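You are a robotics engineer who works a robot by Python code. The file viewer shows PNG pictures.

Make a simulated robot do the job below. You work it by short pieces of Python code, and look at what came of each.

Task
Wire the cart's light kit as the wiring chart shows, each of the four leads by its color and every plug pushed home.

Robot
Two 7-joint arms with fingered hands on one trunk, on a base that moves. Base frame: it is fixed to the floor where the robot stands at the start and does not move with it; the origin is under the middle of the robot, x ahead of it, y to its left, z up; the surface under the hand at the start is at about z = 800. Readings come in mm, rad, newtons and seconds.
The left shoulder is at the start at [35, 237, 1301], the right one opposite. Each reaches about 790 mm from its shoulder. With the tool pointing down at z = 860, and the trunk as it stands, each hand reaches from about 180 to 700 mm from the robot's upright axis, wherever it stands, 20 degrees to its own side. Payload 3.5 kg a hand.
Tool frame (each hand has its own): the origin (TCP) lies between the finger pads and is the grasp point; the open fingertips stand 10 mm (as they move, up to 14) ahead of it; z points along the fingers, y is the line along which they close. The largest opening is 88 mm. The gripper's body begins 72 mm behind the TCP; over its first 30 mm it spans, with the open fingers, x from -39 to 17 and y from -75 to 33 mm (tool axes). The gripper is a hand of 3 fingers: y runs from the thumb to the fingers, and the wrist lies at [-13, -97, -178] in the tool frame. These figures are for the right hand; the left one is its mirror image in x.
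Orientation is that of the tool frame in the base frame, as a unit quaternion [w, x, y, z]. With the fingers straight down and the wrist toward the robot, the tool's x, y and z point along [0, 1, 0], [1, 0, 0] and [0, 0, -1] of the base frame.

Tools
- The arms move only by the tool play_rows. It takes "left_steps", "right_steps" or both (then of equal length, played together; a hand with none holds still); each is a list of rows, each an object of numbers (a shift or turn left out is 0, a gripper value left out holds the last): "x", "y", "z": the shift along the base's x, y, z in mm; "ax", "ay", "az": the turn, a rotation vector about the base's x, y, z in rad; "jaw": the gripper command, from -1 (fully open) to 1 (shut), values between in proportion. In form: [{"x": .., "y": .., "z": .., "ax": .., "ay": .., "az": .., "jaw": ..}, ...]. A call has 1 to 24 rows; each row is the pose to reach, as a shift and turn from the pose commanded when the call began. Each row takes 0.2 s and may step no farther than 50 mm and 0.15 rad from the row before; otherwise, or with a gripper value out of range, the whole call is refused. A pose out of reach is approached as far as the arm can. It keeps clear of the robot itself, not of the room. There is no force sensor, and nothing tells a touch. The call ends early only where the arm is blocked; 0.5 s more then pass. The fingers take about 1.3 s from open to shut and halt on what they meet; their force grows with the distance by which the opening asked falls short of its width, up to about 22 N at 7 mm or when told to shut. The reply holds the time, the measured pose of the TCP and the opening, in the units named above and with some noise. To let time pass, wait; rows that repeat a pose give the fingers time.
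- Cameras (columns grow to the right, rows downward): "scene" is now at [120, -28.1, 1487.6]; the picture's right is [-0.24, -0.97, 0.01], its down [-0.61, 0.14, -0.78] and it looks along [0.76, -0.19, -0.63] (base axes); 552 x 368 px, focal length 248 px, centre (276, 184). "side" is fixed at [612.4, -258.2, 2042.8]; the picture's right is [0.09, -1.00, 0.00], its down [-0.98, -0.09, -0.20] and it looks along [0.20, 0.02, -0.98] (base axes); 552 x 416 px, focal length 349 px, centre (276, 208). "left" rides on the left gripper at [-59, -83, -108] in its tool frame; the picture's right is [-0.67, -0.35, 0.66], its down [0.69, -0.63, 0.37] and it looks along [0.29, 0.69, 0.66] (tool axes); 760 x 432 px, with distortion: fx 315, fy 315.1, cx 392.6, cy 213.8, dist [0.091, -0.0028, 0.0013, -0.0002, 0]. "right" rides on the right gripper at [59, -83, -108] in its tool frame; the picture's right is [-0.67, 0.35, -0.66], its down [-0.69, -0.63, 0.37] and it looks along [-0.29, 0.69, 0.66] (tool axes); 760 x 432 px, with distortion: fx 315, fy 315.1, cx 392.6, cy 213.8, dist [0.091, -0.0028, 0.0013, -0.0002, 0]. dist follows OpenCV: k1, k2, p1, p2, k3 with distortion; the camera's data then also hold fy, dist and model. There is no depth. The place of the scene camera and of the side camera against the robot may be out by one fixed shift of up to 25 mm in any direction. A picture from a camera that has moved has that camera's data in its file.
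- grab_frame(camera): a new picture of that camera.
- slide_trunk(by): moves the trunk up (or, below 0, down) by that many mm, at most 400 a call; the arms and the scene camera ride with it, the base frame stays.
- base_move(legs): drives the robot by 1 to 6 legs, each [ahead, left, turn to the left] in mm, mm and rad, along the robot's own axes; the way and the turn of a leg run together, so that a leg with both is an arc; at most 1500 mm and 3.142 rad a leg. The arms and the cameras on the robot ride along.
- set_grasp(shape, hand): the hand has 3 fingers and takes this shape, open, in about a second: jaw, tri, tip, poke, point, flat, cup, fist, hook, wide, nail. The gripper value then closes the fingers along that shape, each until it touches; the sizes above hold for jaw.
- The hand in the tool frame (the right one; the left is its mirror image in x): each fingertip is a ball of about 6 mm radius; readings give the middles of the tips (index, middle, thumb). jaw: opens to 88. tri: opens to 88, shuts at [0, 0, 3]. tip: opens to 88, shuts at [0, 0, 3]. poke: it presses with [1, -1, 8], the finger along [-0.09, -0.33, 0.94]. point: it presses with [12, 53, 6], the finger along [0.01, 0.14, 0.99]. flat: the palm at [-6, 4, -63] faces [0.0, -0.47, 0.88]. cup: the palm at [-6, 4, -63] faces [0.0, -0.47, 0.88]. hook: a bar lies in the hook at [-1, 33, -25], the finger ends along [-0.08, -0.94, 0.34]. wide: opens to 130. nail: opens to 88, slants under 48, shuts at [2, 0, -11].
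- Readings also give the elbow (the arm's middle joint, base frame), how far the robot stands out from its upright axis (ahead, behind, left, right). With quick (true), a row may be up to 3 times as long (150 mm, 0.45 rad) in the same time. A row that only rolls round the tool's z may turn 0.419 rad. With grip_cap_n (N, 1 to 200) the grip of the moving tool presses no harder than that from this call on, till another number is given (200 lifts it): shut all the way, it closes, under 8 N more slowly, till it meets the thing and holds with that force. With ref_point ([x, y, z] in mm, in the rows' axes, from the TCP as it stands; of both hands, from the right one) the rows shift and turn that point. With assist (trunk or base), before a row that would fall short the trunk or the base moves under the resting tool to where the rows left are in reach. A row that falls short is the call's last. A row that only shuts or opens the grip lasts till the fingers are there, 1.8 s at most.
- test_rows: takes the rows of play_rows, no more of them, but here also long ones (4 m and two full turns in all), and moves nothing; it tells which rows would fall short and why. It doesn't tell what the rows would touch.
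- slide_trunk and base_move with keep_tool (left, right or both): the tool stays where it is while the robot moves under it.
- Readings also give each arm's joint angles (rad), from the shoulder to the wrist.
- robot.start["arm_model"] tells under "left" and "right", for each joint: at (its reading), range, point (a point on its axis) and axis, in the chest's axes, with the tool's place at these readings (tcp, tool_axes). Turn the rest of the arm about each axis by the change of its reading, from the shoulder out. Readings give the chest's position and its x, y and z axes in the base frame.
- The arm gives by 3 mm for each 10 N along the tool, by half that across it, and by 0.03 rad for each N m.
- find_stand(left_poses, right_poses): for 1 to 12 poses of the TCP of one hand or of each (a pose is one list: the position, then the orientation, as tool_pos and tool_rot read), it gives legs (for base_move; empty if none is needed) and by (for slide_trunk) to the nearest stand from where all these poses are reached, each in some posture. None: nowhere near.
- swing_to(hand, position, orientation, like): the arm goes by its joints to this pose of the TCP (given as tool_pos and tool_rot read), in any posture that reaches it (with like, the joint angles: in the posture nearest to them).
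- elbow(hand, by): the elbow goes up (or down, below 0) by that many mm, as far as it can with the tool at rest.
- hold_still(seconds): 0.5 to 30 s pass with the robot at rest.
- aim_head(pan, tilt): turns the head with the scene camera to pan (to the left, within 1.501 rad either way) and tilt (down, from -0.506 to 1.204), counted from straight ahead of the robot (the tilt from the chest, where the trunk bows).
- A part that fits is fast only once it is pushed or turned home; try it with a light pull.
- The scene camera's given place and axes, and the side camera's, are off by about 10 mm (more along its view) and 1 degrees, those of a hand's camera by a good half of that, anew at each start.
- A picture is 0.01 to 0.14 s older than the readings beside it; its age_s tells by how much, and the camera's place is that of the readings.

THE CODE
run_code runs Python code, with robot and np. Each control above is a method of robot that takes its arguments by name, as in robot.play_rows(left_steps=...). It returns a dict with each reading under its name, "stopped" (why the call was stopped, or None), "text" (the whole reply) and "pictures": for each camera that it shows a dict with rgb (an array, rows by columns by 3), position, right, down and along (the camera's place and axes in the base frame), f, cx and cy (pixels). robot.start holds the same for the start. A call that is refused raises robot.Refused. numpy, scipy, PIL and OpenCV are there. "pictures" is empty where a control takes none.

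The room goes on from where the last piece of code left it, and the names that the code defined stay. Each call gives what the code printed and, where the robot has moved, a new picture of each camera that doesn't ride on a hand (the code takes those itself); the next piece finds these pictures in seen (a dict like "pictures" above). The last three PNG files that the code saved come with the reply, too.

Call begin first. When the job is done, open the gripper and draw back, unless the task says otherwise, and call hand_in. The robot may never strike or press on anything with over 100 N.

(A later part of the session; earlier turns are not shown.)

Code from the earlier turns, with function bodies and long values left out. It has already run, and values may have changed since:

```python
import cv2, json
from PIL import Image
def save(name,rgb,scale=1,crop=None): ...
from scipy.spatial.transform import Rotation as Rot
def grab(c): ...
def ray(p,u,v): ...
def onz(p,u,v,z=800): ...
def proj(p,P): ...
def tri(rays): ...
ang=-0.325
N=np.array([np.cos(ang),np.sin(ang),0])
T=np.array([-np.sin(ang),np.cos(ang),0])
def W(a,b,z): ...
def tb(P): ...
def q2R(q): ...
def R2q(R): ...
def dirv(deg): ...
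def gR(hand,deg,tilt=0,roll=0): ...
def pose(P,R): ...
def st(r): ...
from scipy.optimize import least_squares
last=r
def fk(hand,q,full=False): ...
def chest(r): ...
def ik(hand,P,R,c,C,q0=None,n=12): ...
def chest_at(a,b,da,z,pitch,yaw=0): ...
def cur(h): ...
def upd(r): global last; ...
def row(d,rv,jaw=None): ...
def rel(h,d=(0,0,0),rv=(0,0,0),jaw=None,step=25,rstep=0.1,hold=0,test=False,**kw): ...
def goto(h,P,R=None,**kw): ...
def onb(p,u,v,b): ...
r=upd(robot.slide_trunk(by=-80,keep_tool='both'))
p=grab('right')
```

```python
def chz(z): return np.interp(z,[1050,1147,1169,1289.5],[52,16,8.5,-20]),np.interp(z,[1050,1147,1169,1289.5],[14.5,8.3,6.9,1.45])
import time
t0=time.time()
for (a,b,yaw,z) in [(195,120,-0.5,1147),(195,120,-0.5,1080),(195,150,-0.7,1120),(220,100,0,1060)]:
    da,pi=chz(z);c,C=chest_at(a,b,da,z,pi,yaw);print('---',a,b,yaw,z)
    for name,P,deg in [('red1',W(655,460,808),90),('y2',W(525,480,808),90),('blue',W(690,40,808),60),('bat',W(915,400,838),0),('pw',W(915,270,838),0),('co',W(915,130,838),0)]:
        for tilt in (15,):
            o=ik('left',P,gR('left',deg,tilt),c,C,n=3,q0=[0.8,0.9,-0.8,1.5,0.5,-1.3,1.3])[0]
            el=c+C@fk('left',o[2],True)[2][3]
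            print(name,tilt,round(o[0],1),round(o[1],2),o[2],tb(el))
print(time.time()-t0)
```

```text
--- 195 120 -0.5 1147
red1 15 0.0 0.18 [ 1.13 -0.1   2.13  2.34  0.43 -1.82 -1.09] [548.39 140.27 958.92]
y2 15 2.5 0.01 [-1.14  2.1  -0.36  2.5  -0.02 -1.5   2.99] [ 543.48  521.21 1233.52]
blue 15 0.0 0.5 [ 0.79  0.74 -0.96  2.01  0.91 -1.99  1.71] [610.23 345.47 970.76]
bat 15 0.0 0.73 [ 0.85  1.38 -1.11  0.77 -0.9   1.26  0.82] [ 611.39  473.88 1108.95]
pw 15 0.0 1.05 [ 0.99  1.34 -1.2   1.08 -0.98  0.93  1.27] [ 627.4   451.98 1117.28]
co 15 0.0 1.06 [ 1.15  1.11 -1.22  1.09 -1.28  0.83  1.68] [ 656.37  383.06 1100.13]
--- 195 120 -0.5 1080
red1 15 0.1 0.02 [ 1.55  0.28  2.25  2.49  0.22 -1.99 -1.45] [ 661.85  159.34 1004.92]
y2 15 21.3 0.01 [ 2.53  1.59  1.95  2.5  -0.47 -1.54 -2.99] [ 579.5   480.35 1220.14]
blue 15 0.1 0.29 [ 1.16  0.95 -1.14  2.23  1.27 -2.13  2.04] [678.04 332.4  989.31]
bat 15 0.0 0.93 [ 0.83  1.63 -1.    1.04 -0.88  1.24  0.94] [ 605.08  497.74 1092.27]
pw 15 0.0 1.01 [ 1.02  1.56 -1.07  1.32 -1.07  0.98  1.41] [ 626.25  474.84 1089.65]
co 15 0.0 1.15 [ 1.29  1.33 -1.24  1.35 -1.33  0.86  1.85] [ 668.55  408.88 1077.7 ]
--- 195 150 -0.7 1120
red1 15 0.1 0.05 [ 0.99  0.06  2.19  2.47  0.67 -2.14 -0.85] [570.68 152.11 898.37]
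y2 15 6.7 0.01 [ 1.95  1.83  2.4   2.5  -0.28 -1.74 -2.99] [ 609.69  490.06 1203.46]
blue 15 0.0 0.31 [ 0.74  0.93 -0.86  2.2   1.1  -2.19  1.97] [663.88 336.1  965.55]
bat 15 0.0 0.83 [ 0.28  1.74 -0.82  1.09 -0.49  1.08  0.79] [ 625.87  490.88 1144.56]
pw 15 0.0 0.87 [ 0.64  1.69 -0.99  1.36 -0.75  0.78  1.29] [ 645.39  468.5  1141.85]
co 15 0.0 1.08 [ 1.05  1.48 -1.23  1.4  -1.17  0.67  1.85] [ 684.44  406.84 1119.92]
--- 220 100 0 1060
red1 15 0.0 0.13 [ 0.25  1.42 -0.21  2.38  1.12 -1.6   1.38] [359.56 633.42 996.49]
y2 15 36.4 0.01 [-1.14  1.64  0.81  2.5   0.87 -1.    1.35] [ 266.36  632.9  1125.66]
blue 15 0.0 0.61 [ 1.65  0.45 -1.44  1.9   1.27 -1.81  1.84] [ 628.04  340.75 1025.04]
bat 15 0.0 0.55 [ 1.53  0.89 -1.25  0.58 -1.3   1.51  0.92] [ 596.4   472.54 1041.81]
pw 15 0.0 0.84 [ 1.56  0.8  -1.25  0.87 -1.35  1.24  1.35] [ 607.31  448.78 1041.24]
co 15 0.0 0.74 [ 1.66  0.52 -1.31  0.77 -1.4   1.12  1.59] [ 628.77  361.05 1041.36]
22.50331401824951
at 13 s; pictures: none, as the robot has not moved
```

```python
def jawv(w): return float(np.clip(1-2*w/88.,-1,1))
goto('left',W(520,60,980),gR('left',90,0));
goto('right',W(520,-130,960),gR('right',-20,0));
rel('left',jaw=jawv(12));st(last);print(last['left_fingertips'])
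pl=grab('left');save('l.png',pl['rgb'],1.5)
pr=grab('right');save('r.png',pr['rgb'],1.5)
```

```text
left tb [519.27  60.79 981.8 ] w 10.6 q [1.524, 0.806, -1.182, 1.937, 1.501, -1.84, 2.019] elb [ 354.61  352.8  1150.1 ]
right tb [ 520.93 -127.96  959.9 ] w 87.7 q [1.007, 0.829, -0.534, 1.737, 1.916, -1.641, 0.136] elb [ 298.63 -403.68 1038.8 ]
base [0.18 3.23] -0.318 chest [  18.38   -0.67 1145.  ] pitch -7.972627836618272 [[0.9387, -0.3122, -0.1463], [0.3156, 0.9489, 0.0004], [0.1387, -0.0466, 0.9892]] [-223.0, 231.0] [565.0, 265.0, 410.0, 485.0] stopped None t 18.9
[[-5.1, 12.2, 3.5], [8.8, 12.0, 3.3], [0.0, -11.6, 2.5]]
at 19 s; pictures: scene, side, l.png, r.png
```

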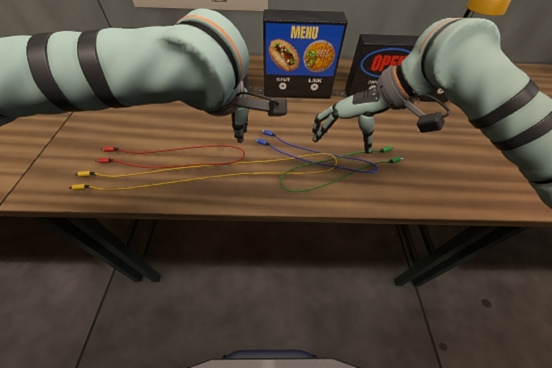

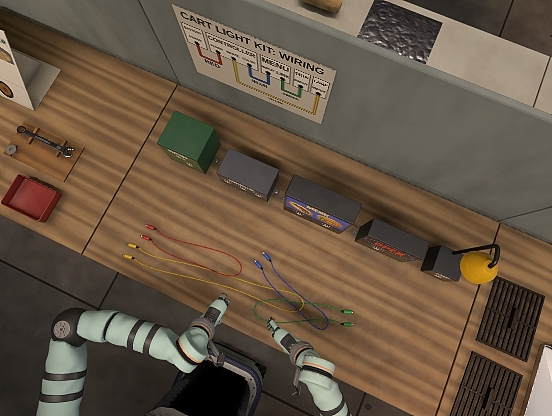

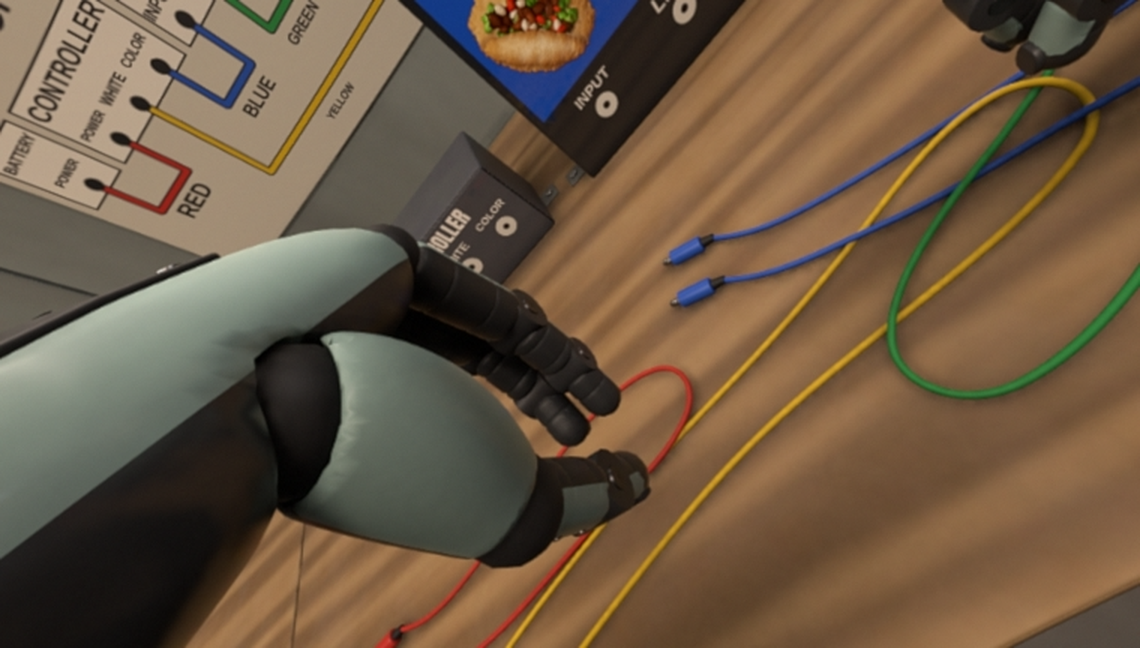

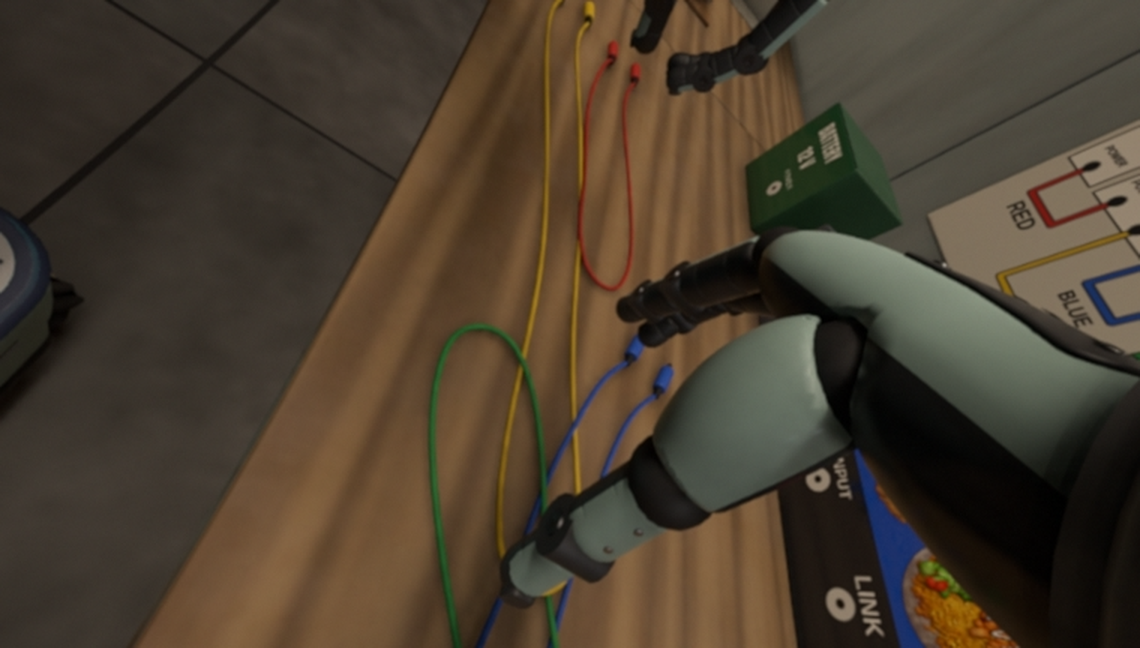

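```python
def base_to(a,b,yaw,**kw):
    x,y,h=last['robot x, y, heading']
    tgt=W(a,b,0)[:2]-np.array([x,y])
    fw=tgt@[np.cos(h),np.sin(h)];lf=tgt@[-np.sin(h),np.cos(h)]
    dh=ang+yaw-h
    legs=[]
    if np.hypot(fw,lf)>3: legs.append([float(fw),float(lf),0.])
    if abs(dh)>0.01: legs.append([0.,0.,float(dh)])
    r=upd(robot.base_move(legs=legs,**kw));return r
rel('left',jaw=-1)
goto('right',W(450,-200,1000),gR('right',-20,0));
goto('left',W(520,200,980),gR('left',70,0));
r=base_to(160,60,-0.35);st(r)
pl=grab('left');save('l.png',pl['rgb'],1.5)
pr=grab('right');save('r.png',pr['rgb'],1.5)
```

```text
left tb [720.31  57.3  979.9 ] w 87.7 q [1.22, 1.26, -0.949, 2.033, 1.51, -1.332, 1.143] elb [ 573.46  405.12 1145.8 ]
right tb [ 512.45 -291.01  999.6 ] w 87.7 q [0.833, 1.124, -0.349, 2.014, 2.133, -1.651, 0.178] elb [ 213.06 -471.66 1067.9 ]
base [163.9   59.76] -0.686 chest [ 178.32   50.16 1146.2 ] pitch -6.424853858170952 [[0.7655, -0.6269, -0.1449], [0.6336, 0.7737, 0.0002], [0.1119, -0.092, 0.9894]] [-223.0, 231.0] [586.0, 258.0, 539.0, 557.0] stopped None t 26.3
at 26 s; pictures: scene, side, l.png, r.png
```

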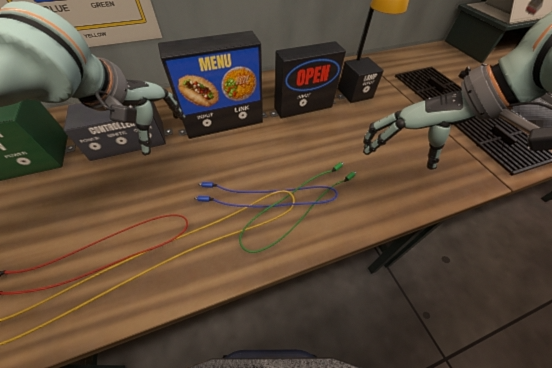

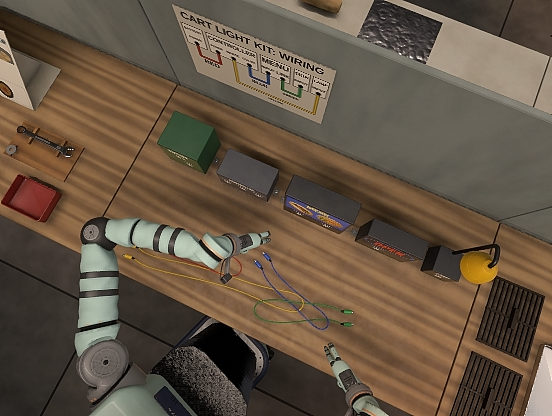

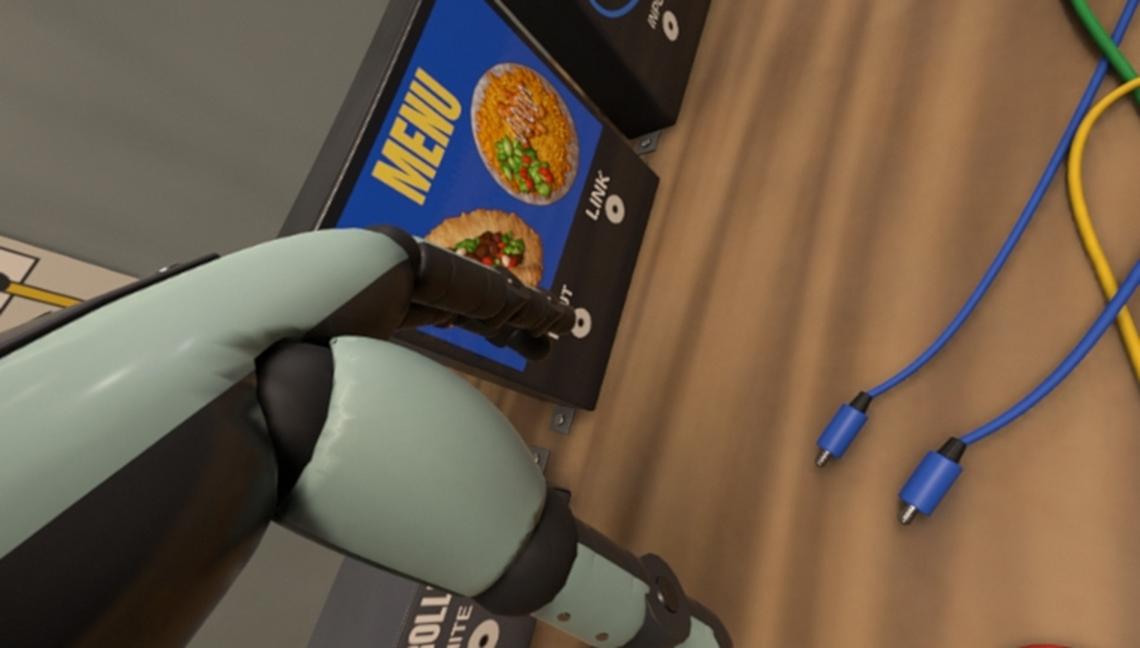

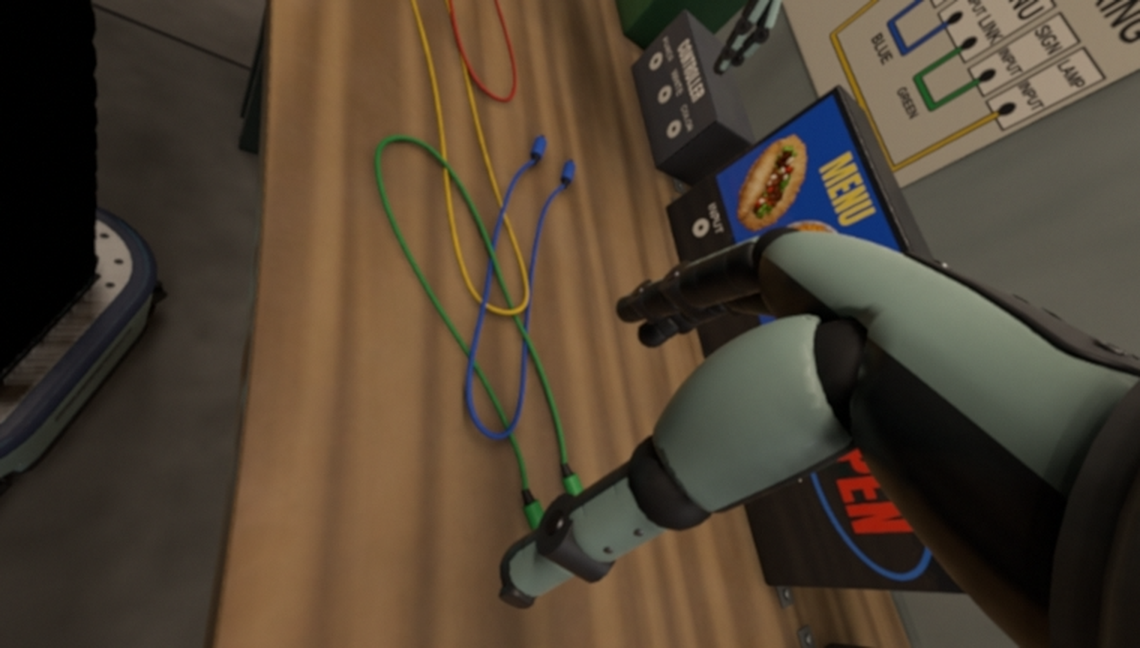

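```python
views={'left':[],'right':[]}
def snap(h):
    upd(robot.hold_still(seconds=0.5))
    p=dict(grab(h));p['tp'],p['tR']=cur(h);p['h']=h;p['base']=list(last['robot x, y, heading']);return p
def sheet(ps,name,cols=3,s=0.66):
    ims=[cv2.resize(np.asarray(p['rgb']),None,fx=s,fy=s,interpolation=cv2.INTER_AREA) for p in ps]
    while len(ims)%cols: ims.append(np.zeros_like(ims[0]))
    Image.fromarray(np.vstack([np.hstack(ims[i:i+cols]) for i in range(0,len(ims),cols)])).save(name)
plan=[((720,57,980),50,0,0),((700,150,920),70,0,0),((720,230,900),90,0,0),((740,300,900),90,-15,0),((720,330,930),105,-15,0),((700,220,950),100,-10,-15),((760,160,900),80,-15,-10),((740,100,900),60,-15,0),((760,200,900),50,0,0)]
for P,deg,tilt,roll in plan:
    R=gR('left',deg,tilt,roll)
    t=goto('left',W(*P),R,test=True)
    if not t.startswith('every'): print(P,t[:300]);continue
    goto('left',W(*P),R)
    views['left'].append(snap('left'))
st(last);sheet(views['left'],'v.png')
```

```text
goto err left [ 1.8  -1.43  1.9 ] 0.2369283555682038
goto err left [-1.33  0.02 -2.3 ] 0.3438841009153616
goto err left [-0.2   2.23  1.6 ] 0.4838776985111677
goto err left [ 0.82 -2.43 -0.9 ] 0.24890469893292996
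goto err left [0.32 2.48 1.5 ] 0.4589767193301787
goto err left [-1.73 -1.72  1.4 ] 0.3866092292826994
goto err left [ 2.85  1.96 -3.4 ] 0.32796382068394125
left tb [763.29 201.26 897.9 ] w 87.7 q [1.012, 1.567, -1.124, 1.904, 1.487, -0.742, 0.618] elb [ 514.97  480.7  1167.3 ]
right tb [ 512.57 -291.38  999.9 ] w 87.7 q [0.831, 1.121, -0.351, 2.012, 2.129, -1.651, 0.176] elb [ 211.86 -474.07 1066.3 ]
base [163.9   59.76] -0.686 chest [ 178.92   50.89 1147.6 ] pitch -6.4017912196030275 [[0.7659, -0.6267, -0.1437], [0.6333, 0.7739, -0.0004], [0.1115, -0.0907, 0.9896]] [-223.0, 231.0] [575.0, 258.0, 590.0, 556.0] stopped None t 42.7
at 43 s; pictures: scene, side, v.png
```

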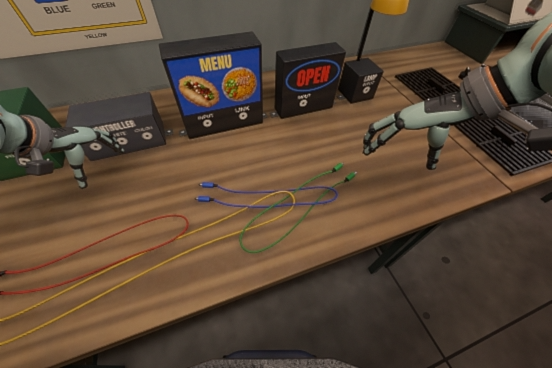

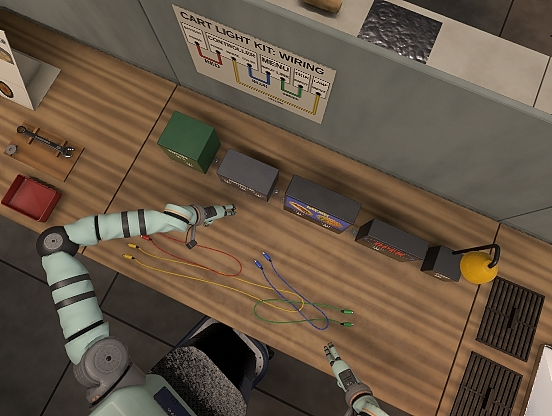

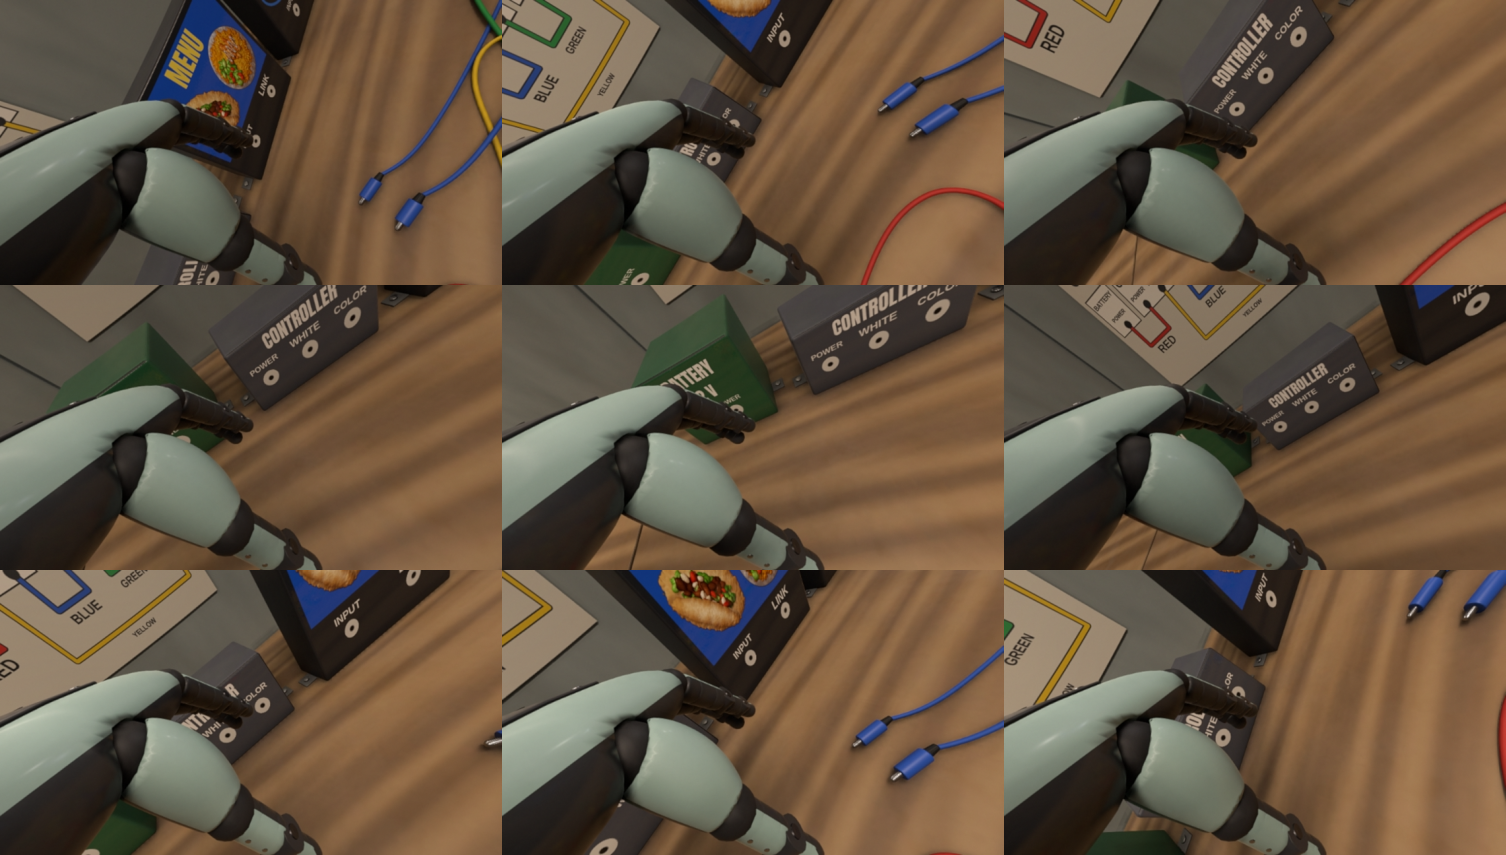

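```python
def crop(p,u,v,w=30,s=6):
    im=np.asarray(p['rgb']);M=np.array([[s,0,s*(w-u)],[0,s,s*(w-v)]],float)
    return cv2.warpAffine(im,M,(2*w*s,2*w*s),flags=cv2.INTER_CUBIC)
V=views['left']
k=1/0.66
ims=[crop(V[4],(937-502)*k,(311-285)*k),crop(V[2],(1298-1004)*k,37*k),crop(V[8],(1271-1004)*k,(598-570)*k),crop(V[3],271*k,(377-285)*k)]
ims2=[crop(V[1],(935-502)*k,120*k,60,6),crop(V[7],(912-502)*k,(765-570)*k,60,6)]
Image.fromarray(np.vstack([np.hstack(ims),np.hstack(ims2)])).save('v.png')
```

```text
at 43 s; pictures: v.png
```

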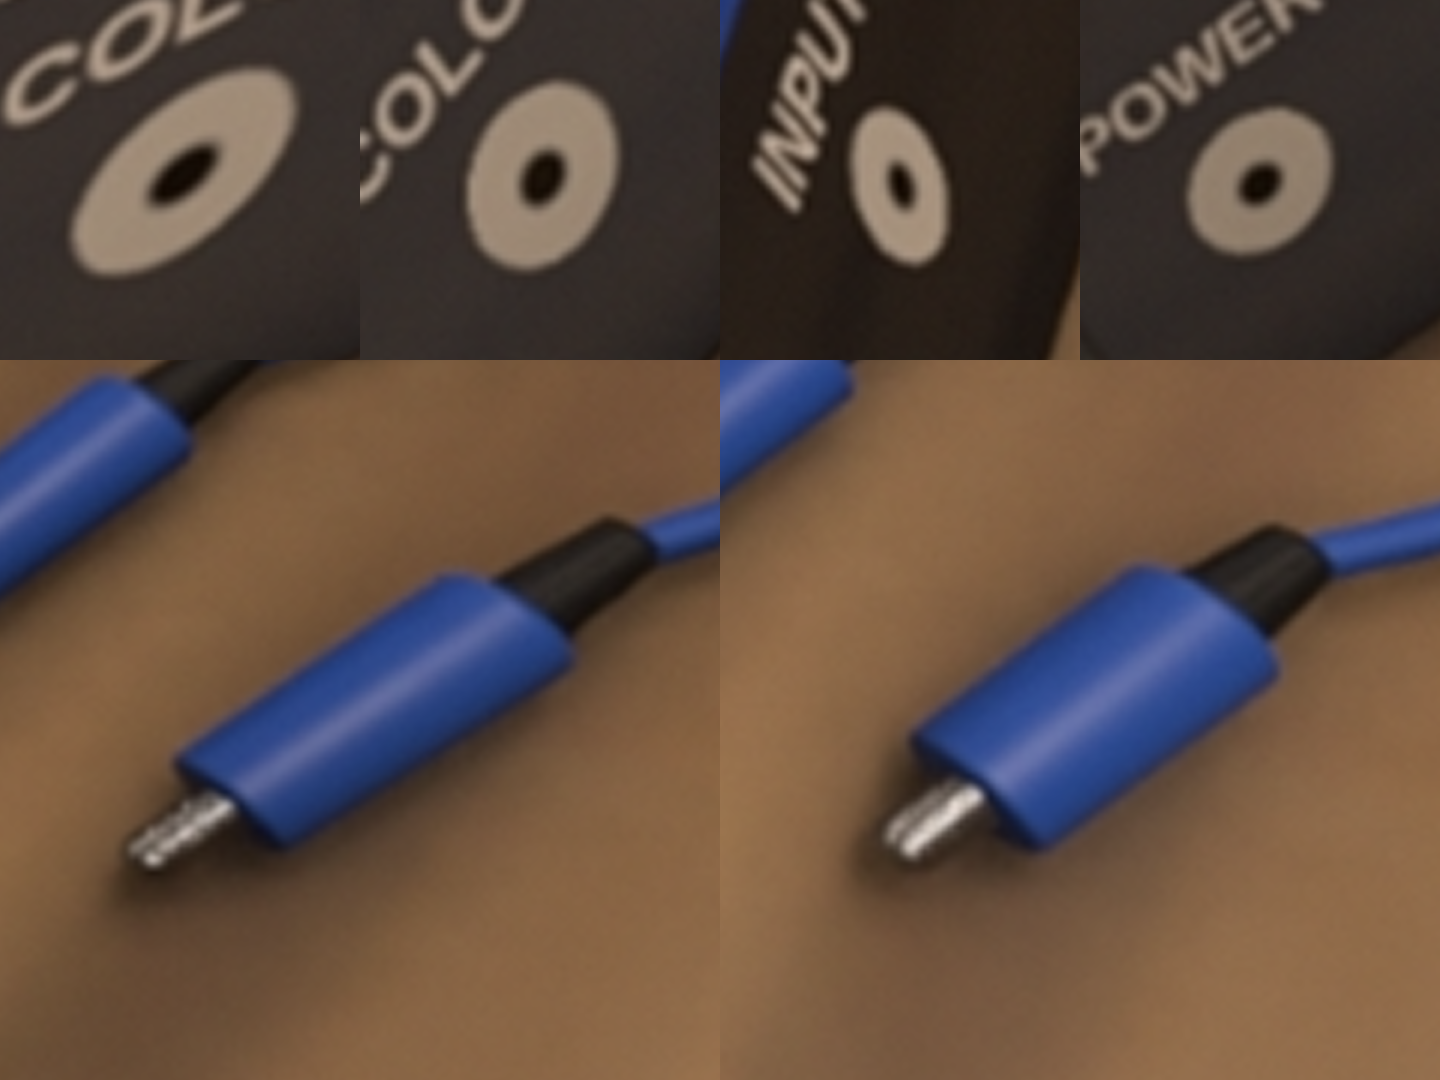

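```python
from scipy import ndimage as ndi
def find_rings(p):
    im=np.asarray(p['rgb']).astype(np.float32)
    s=4
    g=cv2.resize(im.min(2),None,fx=s,fy=s,interpolation=cv2.INTER_CUBIC)
    out=[]
    for th in (50,60,70,80,95,110):
        m=(g>th).astype(np.uint8)
        cs,hi=cv2.findContours(m,cv2.RETR_CCOMP,cv2.CHAIN_APPROX_NONE)
        if hi is None: continue
        for i,cn in enumerate(cs):
            if hi[0,i,3]!=-1 or hi[0,i,2]==-1 or len(cn)<60: continue
            A=cv2.contourArea(cn)
            if A<400 or A>60000: continue
            e=cv2.fitEllipse(cn);Ae=np.pi*e[1][0]*e[1][1]/4
            if abs(A/Ae-1)>0.02: continue
            ch=[cs[j] for j in range(len(cs)) if hi[0,j,3]==i and cv2.contourArea(cs[j])>0.02*A]
            if len(ch)!=1: continue
            a2=cv2.contourArea(ch[0])
            if a2/A>0.2: continue
            M=cv2.moments(ch[0]);hc=np.array([M['m10'],M['m01']])/M['m00']
            if np.linalg.norm(hc-e[0])>0.12*min(e[1]): continue
            if cv2.contourArea(cv2.convexHull(cn))/A>1.04: continue
            uv=(hc+.5)/s-.5
            # contrast midpoint quality
            mk=np.zeros(g.shape,np.uint8);cv2.ellipse(mk,(e[0],(e[1][0]*.75,e[1][1]*.75),e[2]),1,-1)
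            hiV=np.percentile(g[mk>0],70)
            mk2=np.zeros(g.shape,np.uint8);cv2.ellipse(mk2,(e[0],(e[1][0]*1.3,e[1][1]*1.3),e[2]),1,2)
            loV=np.median(g[mk2>0])
            out.append(dict(uv=uv,ec=(np.array(e[0])+.5)/s-.5,cont=(cn[:,0]+.5)/s-.5,q=abs(th-(hiV+loV)/2),size=np.array(e[1])/s,ratio=a2/A))
    res=[]
    for o in sorted(out,key=lambda o:o['q']):
        if all(np.linalg.norm(o['uv']-x['uv'])>5 for x in res): res.append(o)
    return res
SK={'bat':W(930,400,838),'pw':W(930,265,838),'wh':W(928,200,838),'co':W(925,135,838),'in':W(925,-20,838),'li':W(925,-130,838),'sg':W(920,-330,838),'la':W(915,-555,838)}
def ona(p,u,v,a):
    o,d=ray(p,u,v); return tb(o+d*(a-o@N)/(d@N))
for i,p in enumerate(V):
    p['rings']=find_rings(p)
    print(i,[(o['uv'].round(0).tolist(),ona(p,*o['uv'],928).round(0).tolist()) for o in p['rings']])
```

```text
0 [([449.0, 14.0], [928.0, -362.0, 812.0]), ([411.0, 138.0], [928.0, -148.0, 811.0]), ([283.0, 419.0], [928.0, 214.0, 863.0])]
1 [([321.0, 241.0], [928.0, 207.0, 822.0]), ([428.0, 58.0], [928.0, -45.0, 821.0]), ([209.0, 424.0], [928.0, 456.0, 823.0])]
2 [([396.0, 115.0], [928.0, 192.0, 821.0]), ([446.0, 56.0], [928.0, 121.0, 821.0]), ([353.0, 165.0], [928.0, 264.0, 821.0])]
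3 [([411.0, 140.0], [928.0, 247.0, 815.0]), ([470.0, 97.0], [928.0, 174.0, 814.0]), ([534.0, 49.0], [928.0, 102.0, 814.0])]
4 [([497.0, 120.0], [928.0, 240.0, 810.0]), ([570.0, 83.0], [928.0, 168.0, 810.0]), ([660.0, 39.0], [928.0, 97.0, 810.0]), ([578.0, 25.0], [928.0, 161.0, 864.0]), ([521.0, 56.0], [928.0, 207.0, 864.0])]
5 [([418.0, 214.0], [928.0, 263.0, 813.0]), ([466.0, 185.0], [928.0, 192.0, 813.0]), ([717.0, 29.0], [928.0, -60.0, 814.0]), ([520.0, 151.0], [928.0, 121.0, 813.0])]
6 [([345.0, 250.0], [928.0, 202.0, 818.0]), ([533.0, 88.0], [928.0, -57.0, 818.0]), ([397.0, 205.0], [928.0, 129.0, 818.0])]
7 [([429.0, 61.0], [928.0, -164.0, 817.0]), ([377.0, 133.0], [928.0, -45.0, 817.0])]
8 [([405.0, 43.0], [928.0, -64.0, 822.0]), ([332.0, 254.0], [928.0, 193.0, 822.0])]
at 43 s; pictures: none, as the robot has not moved
```

```python
SKb={'bat':425,'pw':255,'wh':188,'co':120,'in':-35,'li':-135,'sg':-330,'la':-555}
def assoc(p,a=905,tol=28):
    p['obs']={}
    for o in p['rings']:
        x=ona(p,*o['uv'],a)
        if not 810<x[2]<852: continue
        k=min(SKb,key=lambda k:abs(SKb[k]-x[1]))
        if abs(SKb[k]-x[1])<tol: p['obs'][k]=o
for p in V: assoc(p); print({k:ona(p,*o['uv'],905).round(0).tolist() for k,o in p['obs'].items()})
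CAL={'left':np.zeros(6),'right':np.zeros(6)}
def corr(p,x=None):
    x=CAL[p['h']] if x is None else x
    A=np.stack([p['right'],p['down'],p['along']],1)
    U,_,Vt=np.linalg.svd(A);A=U@Vt
    q=dict(p);q['position']=np.array(p['position'])+A@x[:3];B=A@Rot.from_rotvec(x[3:]/100).as_matrix()
    q['right'],q['down'],q['along']=B.T
    return q
def handmask(h):
    m=np.ones((432,760),np.uint8)*255
    poly=np.array([(0,340),(210,240),(340,215),(420,220),(590,300),(580,360),(530,390),(600,490),(690,540),(750,648),(0,648)])/1.5
    if h=='right': poly=np.array([(1140,340),(930,240),(800,215),(750,220),(600,290),(620,360),(650,400),(600,470),(480,540),(490,620),(620,600),(860,480),(1000,648),(1140,648)])/1.5
    cv2.fillPoly(m,[poly.astype(np.int32)],0);return cv2.erode(m,np.ones((9,9),np.uint8))
sift=cv2.SIFT_create(contrastThreshold=0.02)
def feats(p):
    if 'kp' not in p:
        g=cv2.cvtColor(np.asarray(p['rgb']).astype(np.uint8),cv2.COLOR_RGB2GRAY)
        kp,de=sift.detectAndCompute(g,handmask(p['h']));p['kp']=np.array([k.pt for k in kp])-0.25;p['de']=de
def pairs(Vs,thr=6):
    out=[];bf=cv2.BFMatcher()
    for p in Vs: feats(p)
    for i in range(len(Vs)):
        for j in range(i+1,len(Vs)):
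            a,b=corr(Vs[i]),corr(Vs[j])
            if a['de'] is None or b['de'] is None: continue
            for m,n in bf.knnMatch(a['de'],b['de'],k=2):
                if m.distance<0.7*n.distance:
                    ua,ub=a['kp'][m.queryIdx],b['kp'][m.trainIdx]
                    P,e=tri([ray(a,*ua),ray(b,*ub)])
                    if e[0]<thr and 700<P[2]<1400 and 850<P@N<1300: out.append((i,j,ua,ub))
    return out
PR=pairs(V);print(len(PR))
def undist(p,uv):
    K=np.array([[p['f'],0,p['cx']],[0,p['fy'],p['cy']],[0,0,1.]])
    xy=cv2.undistortPoints(np.array(uv,float).reshape(-1,1,2),K,np.array(p['dist'],float))[:,0]
    d=np.c_[xy,np.ones(len(xy))];return d/np.linalg.norm(d,axis=1)[:,None]
def BA(Vs,PR,hands,verbose=True):
    keys=[k for k in SKb if sum(k in p['obs'] for p in Vs)>=2]
    I=np.array([x[0] for x in PR],int);J=np.array([x[1] for x in PR],int)
    da=undist(Vs[0],[x[2] for x in PR]);db=undist(Vs[0],[x[3] for x in PR])
    P0=[tri([ray(corr(p),*p['obs'][k]['uv']) for p in Vs if k in p['obs']])[0] for k in keys]
    nh=len(hands);nv=len(Vs)
    def f(x,parts=False):
        cal={h:x[6*i:6*i+6] for i,h in enumerate(hands)};P=x[6*nh:6*nh+3*len(keys)].reshape(-1,3);dv=x[6*nh+3*len(keys):].reshape(-1,6)
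        cs=[corr(p,cal.get(p['h'],CAL[p['h']])+dv[i]) for i,p in enumerate(Vs)]
        r1=[]
        for c in cs:
            ks=[k for k in keys if k in c['obs']]
            if ks: r1.append((proj(c,[P[keys.index(k)] for k in ks])-np.array([c['obs'][k]['uv'] for k in ks])).ravel())
        r1=np.concatenate(r1)
        O=np.array([c['position'] for c in cs]);A=np.array([np.stack([c['right'],c['down'],c['along']],1) for c in cs])
        a=np.einsum('nij,nj->ni',A[I],da);b=np.einsum('nij,nj->ni',A[J],db);t=O[J]-O[I]
        n1=np.cross(t,a);n2=np.cross(t,b)
        r2=315*np.sum(n1*b,1)/np.sqrt((n1**2).sum(1)+(n2**2).sum(1))
        if parts: return r1,r2,dv
        r2w=r2/0.6;r2w=np.sign(r2w)*np.sqrt(2*np.log1p(r2w**2/2))
        return np.r_[r1/0.25,r2w*0.7,(dv/np.array([.3,.3,.3,.1,.1,.1])).ravel(),(x[:6*nh].reshape(-1,6)/np.array([5,5,5,.7,.7,.7])).ravel()]
    x0=np.r_[np.concatenate([CAL[h] for h in hands]) if hands else [],np.ravel(P0),np.zeros(6*nv)]
    so=least_squares(f,x0,max_nfev=30);x=so.x
    cov=np.linalg.inv(so.jac.T@so.jac);sd=np.sqrt(np.diag(cov))
    r1,r2,dv=f(x,True)
    for i,h in enumerate(hands): CAL[h]=x[6*i:6*i+6].copy();print(h,CAL[h],'sd',sd[6*i:6*i+6])
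    print('ring rms',r1.std(),'epi med',np.median(abs(r2)),'dv',dv.std(0))
    res={}
    for i,k in enumerate(keys):
        res[k]=x[6*nh+3*i:6*nh+3*i+3];print(k,tb(res[k]),sd[6*nh+3*i:6*nh+3*i+3])
    return res
SK.update(BA(V,PR,['left']))
```

```text
{'sg': [905.0, -331.0, 833.0], 'li': [905.0, -132.0, 832.0]}
{'wh': [905.0, 201.0, 837.0], 'in': [905.0, -33.0, 836.0], 'bat': [905.0, 432.0, 838.0]}
{'wh': [905.0, 190.0, 836.0], 'co': [905.0, 125.0, 836.0], 'pw': [905.0, 256.0, 836.0]}
{'pw': [905.0, 249.0, 832.0], 'wh': [905.0, 182.0, 832.0], 'co': [905.0, 116.0, 832.0]}
{'pw': [905.0, 244.0, 829.0], 'wh': [905.0, 178.0, 829.0], 'co': [905.0, 112.0, 829.0]}
{'pw': [905.0, 256.0, 828.0], 'wh': [905.0, 190.0, 829.0], 'in': [905.0, -45.0, 830.0], 'co': [905.0, 124.0, 829.0]}
{'wh': [905.0, 198.0, 833.0], 'in': [905.0, -39.0, 834.0], 'co': [905.0, 131.0, 834.0]}
{'li': [905.0, -141.0, 834.0], 'in': [905.0, -32.0, 834.0]}
{'in': [905.0, -40.0, 838.0], 'wh': [905.0, 195.0, 838.0]}
754
left [-0.67 -2.52 12.96  1.54  0.61  0.1 ] sd [0.8  0.88 0.97 0.22 0.24 0.19]
ring rms 0.1064353538174458 epi med 0.12280314234905651 dv [0.38 0.26 0.25 0.07 0.1  0.06]
pw [893.62 246.93 844.76] [1.16 0.85 1.22]
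wh [893.11 186.89 845.  ] [1.05 0.83 1.14]
co [893.08 126.68 844.94] [1.1  0.9  1.12]
in [892.6  -29.37 845.19] [1.31 1.3  1.41]
li [ 888.3  -126.17  848.33] [1.8  2.59 1.91]
at 43 s; pictures: none, as the robot has not moved
```

```python
def tour(h,plan):
    out=[]
    for P,deg,tilt,roll in plan:
        R=gR(h,deg,tilt,roll)
        t=goto(h,W(*P),R,test=True)
        if not t.startswith('every'): print(P,t[:300]);continue
        goto(h,W(*P),R)
        p=snap(h);p['rings']=find_rings(p);out.append(p)
    return out
import builtins
def goto(h,P,R=None,fine=0,**kw):
    p0,R0=cur(h)
    rv=np.zeros(3) if R is None else Rot.from_matrix(R@R0.T).as_rotvec()
    r=rel(h,np.array(P)-p0,rv,**kw)
    if kw.get('test'): return r
    for i in range(fine):
        upd(robot.hold_still(seconds=0.5));p0,R0=cur(h)
        rv=np.zeros(3) if R is None else Rot.from_matrix(R@R0.T).as_rotvec()
        if np.linalg.norm(p0-P)<0.6 and np.linalg.norm(rv)<0.006: break
        if np.linalg.norm(p0-P)>8: break
        r=rel(h,np.array(P)-p0,rv,hold=1)
    p1,R1=cur(h)
    e=np.linalg.norm(p1-P);er=0 if R is None else np.degrees(Rot.from_matrix(R@R1.T).magnitude())
    if e>(1.2 if fine else 5) or er>1: print('goto err',h,tb(p1-P),er)
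    return r
V2=tour('left',[((770,370,880),60,-15,0),((740,430,890),80,-20,0),((700,450,900),100,-15,10),((700,330,900),45,0,25),((740,300,880),20,10,0),((640,250,1000),80,0,-10)])
V3=tour('right',[((600,-220,960),-60,0,0),((640,-150,920),-75,-10,0),((640,-260,900),-90,-15,0),((620,-380,900),-100,-15,0),((620,-480,930),-80,-15,10),((620,-330,900),-50,0,-15),((620,-200,900),-30,0,0),((640,-60,900),-50,-15,0),((600,-50,950),-80,0,10)])
sheet(V2+V3,'v.png');st(last)
```

```text
(740, 300, 880) left hand would fall short: row 7 (row 7: joint 1, 5 at its end (1 is at the shoulder); short by 3.0 mm and 0.035 rad; another posture of the arm reaches the last pose; with assist the robot looks for a place from which the rows are in reach)
left fingertips at the last pose, as now bent (base frame
goto err right [-3.94 -3.33  1.3 ] 0.48726091494251056
left tb [ 641.6   252.06 1001.3 ] w 87.7 q [-1.127, 1.759, 1.169, 2.517, 1.15, -1.192, 1.728] elb [ 393.33  535.11 1232.  ]
right tb [599.67 -49.09 950.4 ] w 87.7 q [1.056, 0.38, -0.862, 2.073, 1.051, -1.922, 1.504] elb [ 367.87 -321.36  985.4 ]
base [163.9   59.76] -0.686 chest [ 178.47   52.22 1145.8 ] pitch -6.453683626925379 [[0.7657, -0.6268, -0.1441], [0.6333, 0.7739, -0.0014], [0.1124, -0.0902, 0.9896]] [-223.0, 231.0] [506.0, 258.0, 605.0, 347.0] stopped None t 75.5
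at 75 s; pictures: scene, side, v.png
```

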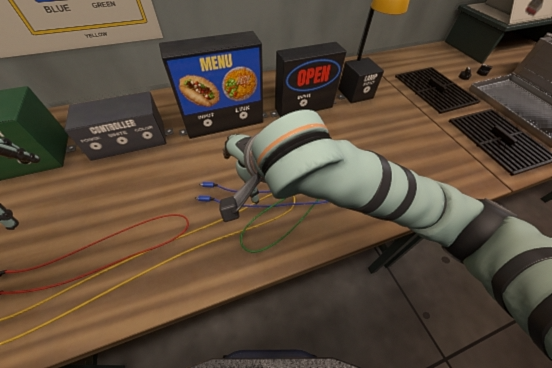

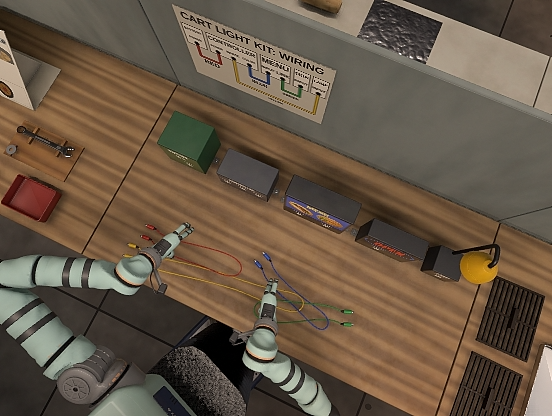

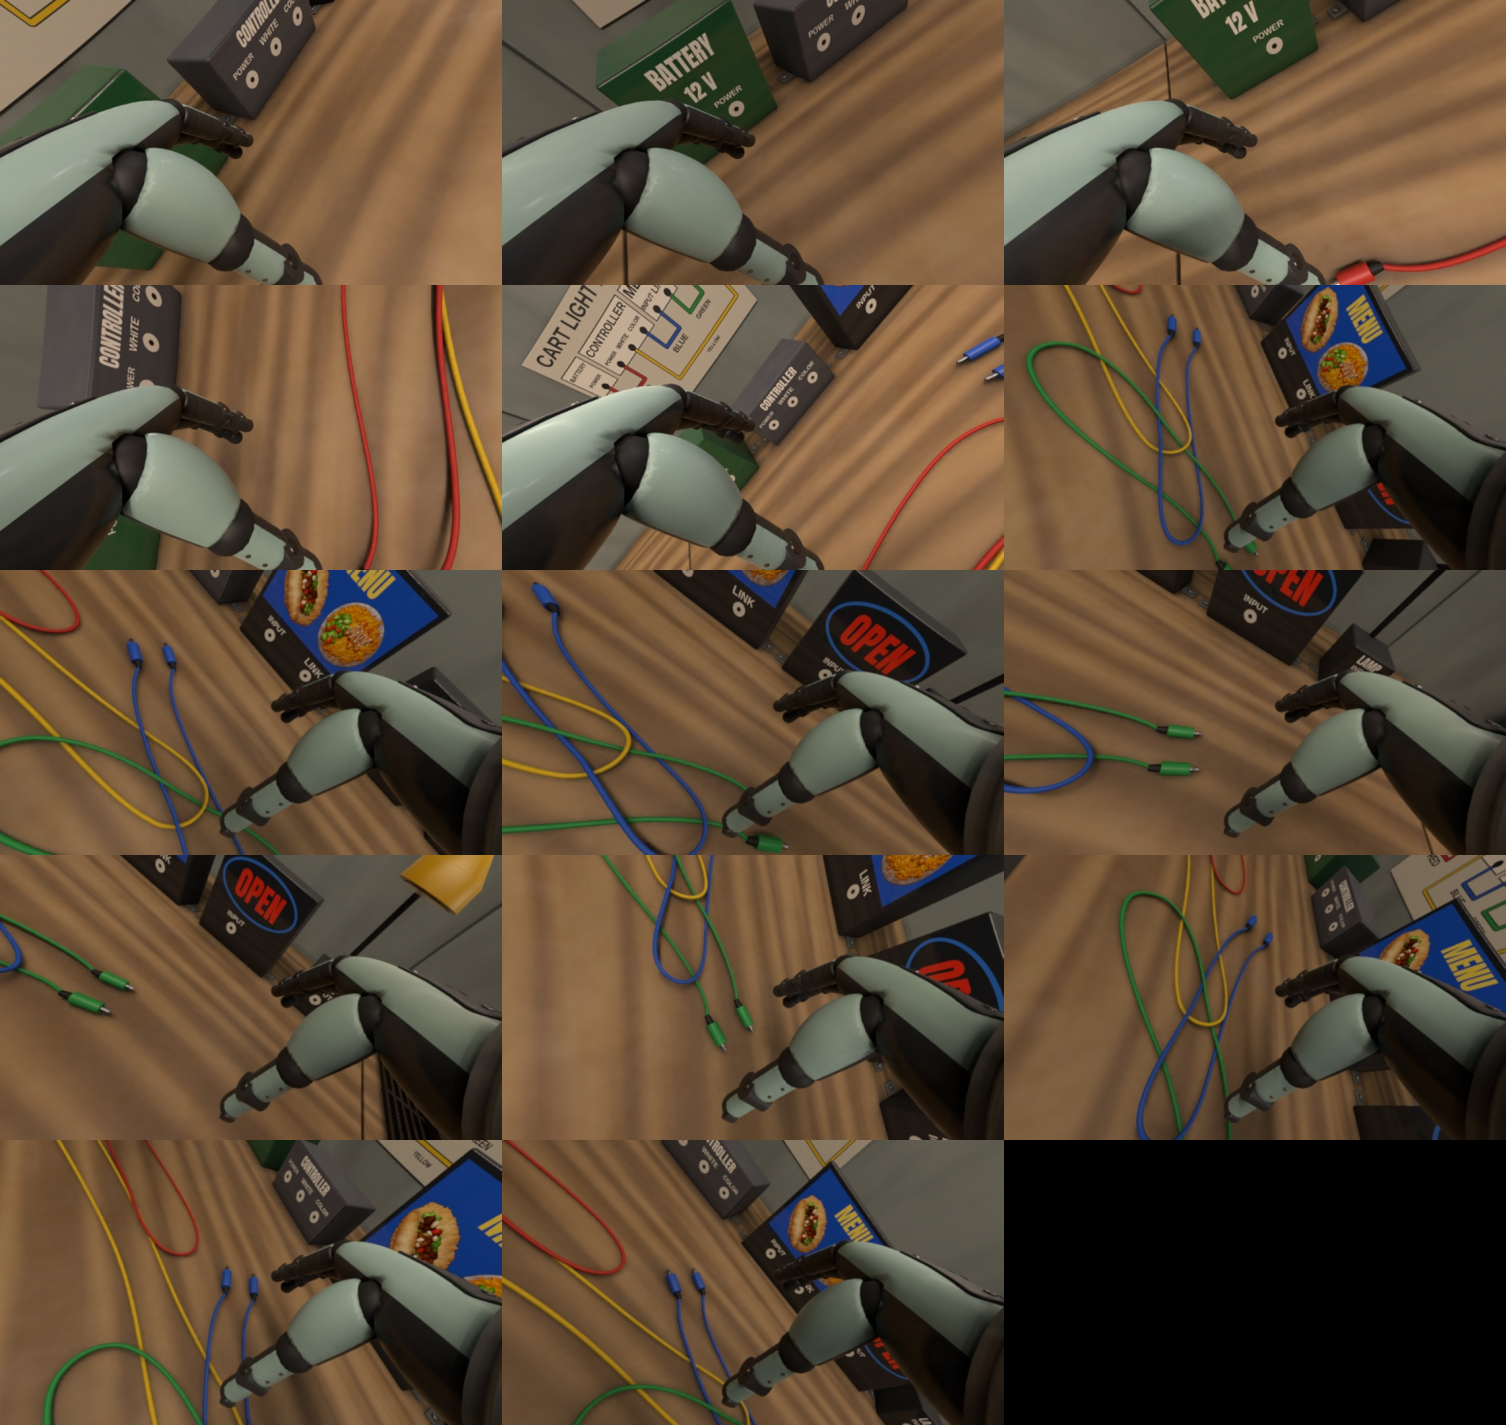

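```python
SKb={'bat':410,'pw':247,'wh':187,'co':127,'in':-29,'li':-127,'sg':-320,'la':-545}
def assoc(p,a=893,tol=28,zt=14):
    p['obs']={};c=corr(p)
    for o in p['rings']:
        x=ona(c,*o['uv'],a)
        if abs(x[2]-845)>zt: continue
        k=min(SKb,key=lambda k:abs(SKb[k]-x[1]))
        if abs(SKb[k]-x[1])<tol: p['obs'][k]=o
for p in V2+V3:
    assoc(p,zt=22); print(p['h'],[ona(corr(p),*o['uv'],893).round(0).tolist() for o in p['rings']],list(p['obs']))
```

```text
left [[893.0, 126.0, 846.0], [893.0, 247.0, 846.0], [893.0, 187.0, 846.0]] ['co', 'pw', 'wh']
left [[893.0, 397.0, 847.0], [893.0, 187.0, 847.0], [893.0, 247.0, 847.0]] ['bat', 'wh', 'pw']
left [[893.0, 398.0, 848.0]] ['bat']
left [[893.0, 129.0, 847.0], [893.0, 189.0, 847.0]] ['co', 'wh']
left [[893.0, -29.0, 847.0], [893.0, 127.0, 847.0], [893.0, 187.0, 847.0], [893.0, 247.0, 847.0]] ['in', 'co', 'wh', 'pw']
right [[893.0, 110.0, 851.0], [893.0, -39.0, 850.0], [893.0, -136.0, 850.0]] ['co', 'in', 'li']
right [[893.0, -137.0, 847.0], [893.0, -39.0, 847.0]] ['li', 'in']
right [[893.0, -139.0, 846.0]] ['li']
right [[893.0, -325.0, 843.0]] ['sg']
right [[893.0, -542.0, 844.0], [893.0, -323.0, 845.0], [893.0, -143.0, 846.0]] ['la', 'sg', 'li']
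right [[893.0, -136.0, 848.0]] ['li']
right [[893.0, 172.0, 852.0], [893.0, 115.0, 852.0], [893.0, 228.0, 853.0]] ['wh', 'co', 'pw']
right [[893.0, 230.0, 848.0], [893.0, 173.0, 848.0], [893.0, 116.0, 848.0]] ['pw', 'wh', 'co']
right [[893.0, 171.0, 850.0], [893.0, 113.0, 850.0], [893.0, -39.0, 849.0]] ['wh', 'co', 'in']
at 75 s; pictures: none, as the robot has not moved
```

```python
VA=V+V2+V3
t0=time.time()
PR=pairs(VA,thr=8);print(len(PR))
if len(PR)>1500:
    idx=np.random.default_rng(0).choice(len(PR),1500,replace=False);PR=[PR[i] for i in idx]
SK.update(BA(VA,PR,['left','right']));print(time.time()-t0)
```

```text
2656
left [-1.16 -3.98 12.25  1.52  0.9   0.71] sd [0.58 0.59 0.64 0.15 0.14 0.09]
right [-4.5  -1.2  -7.81  0.47 -0.92 -0.2 ] sd [1.02 0.89 0.75 0.18 0.19 0.11]
ring rms 0.09508370558901633 epi med 0.13284435558521235 dv [0.31 0.21 0.18 0.07 0.09 0.05]
bat [894.29 395.89 846.97] [0.77 0.49 0.87]
pw [893.4  245.41 846.22] [0.5  0.45 0.72]
wh [892.73 185.41 846.23] [0.49 0.42 0.71]
co [892.04 125.42 846.23] [0.51 0.42 0.71]
in [889.8  -29.55 846.68] [0.58 0.48 0.76]
li [ 888.56 -129.25  846.96] [0.62 0.47 0.77]
sg [ 886.47 -314.16  847.17] [0.8  0.63 0.83]
10.415770769119263
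at 75 s; pictures: none, as the robot has not moved
```

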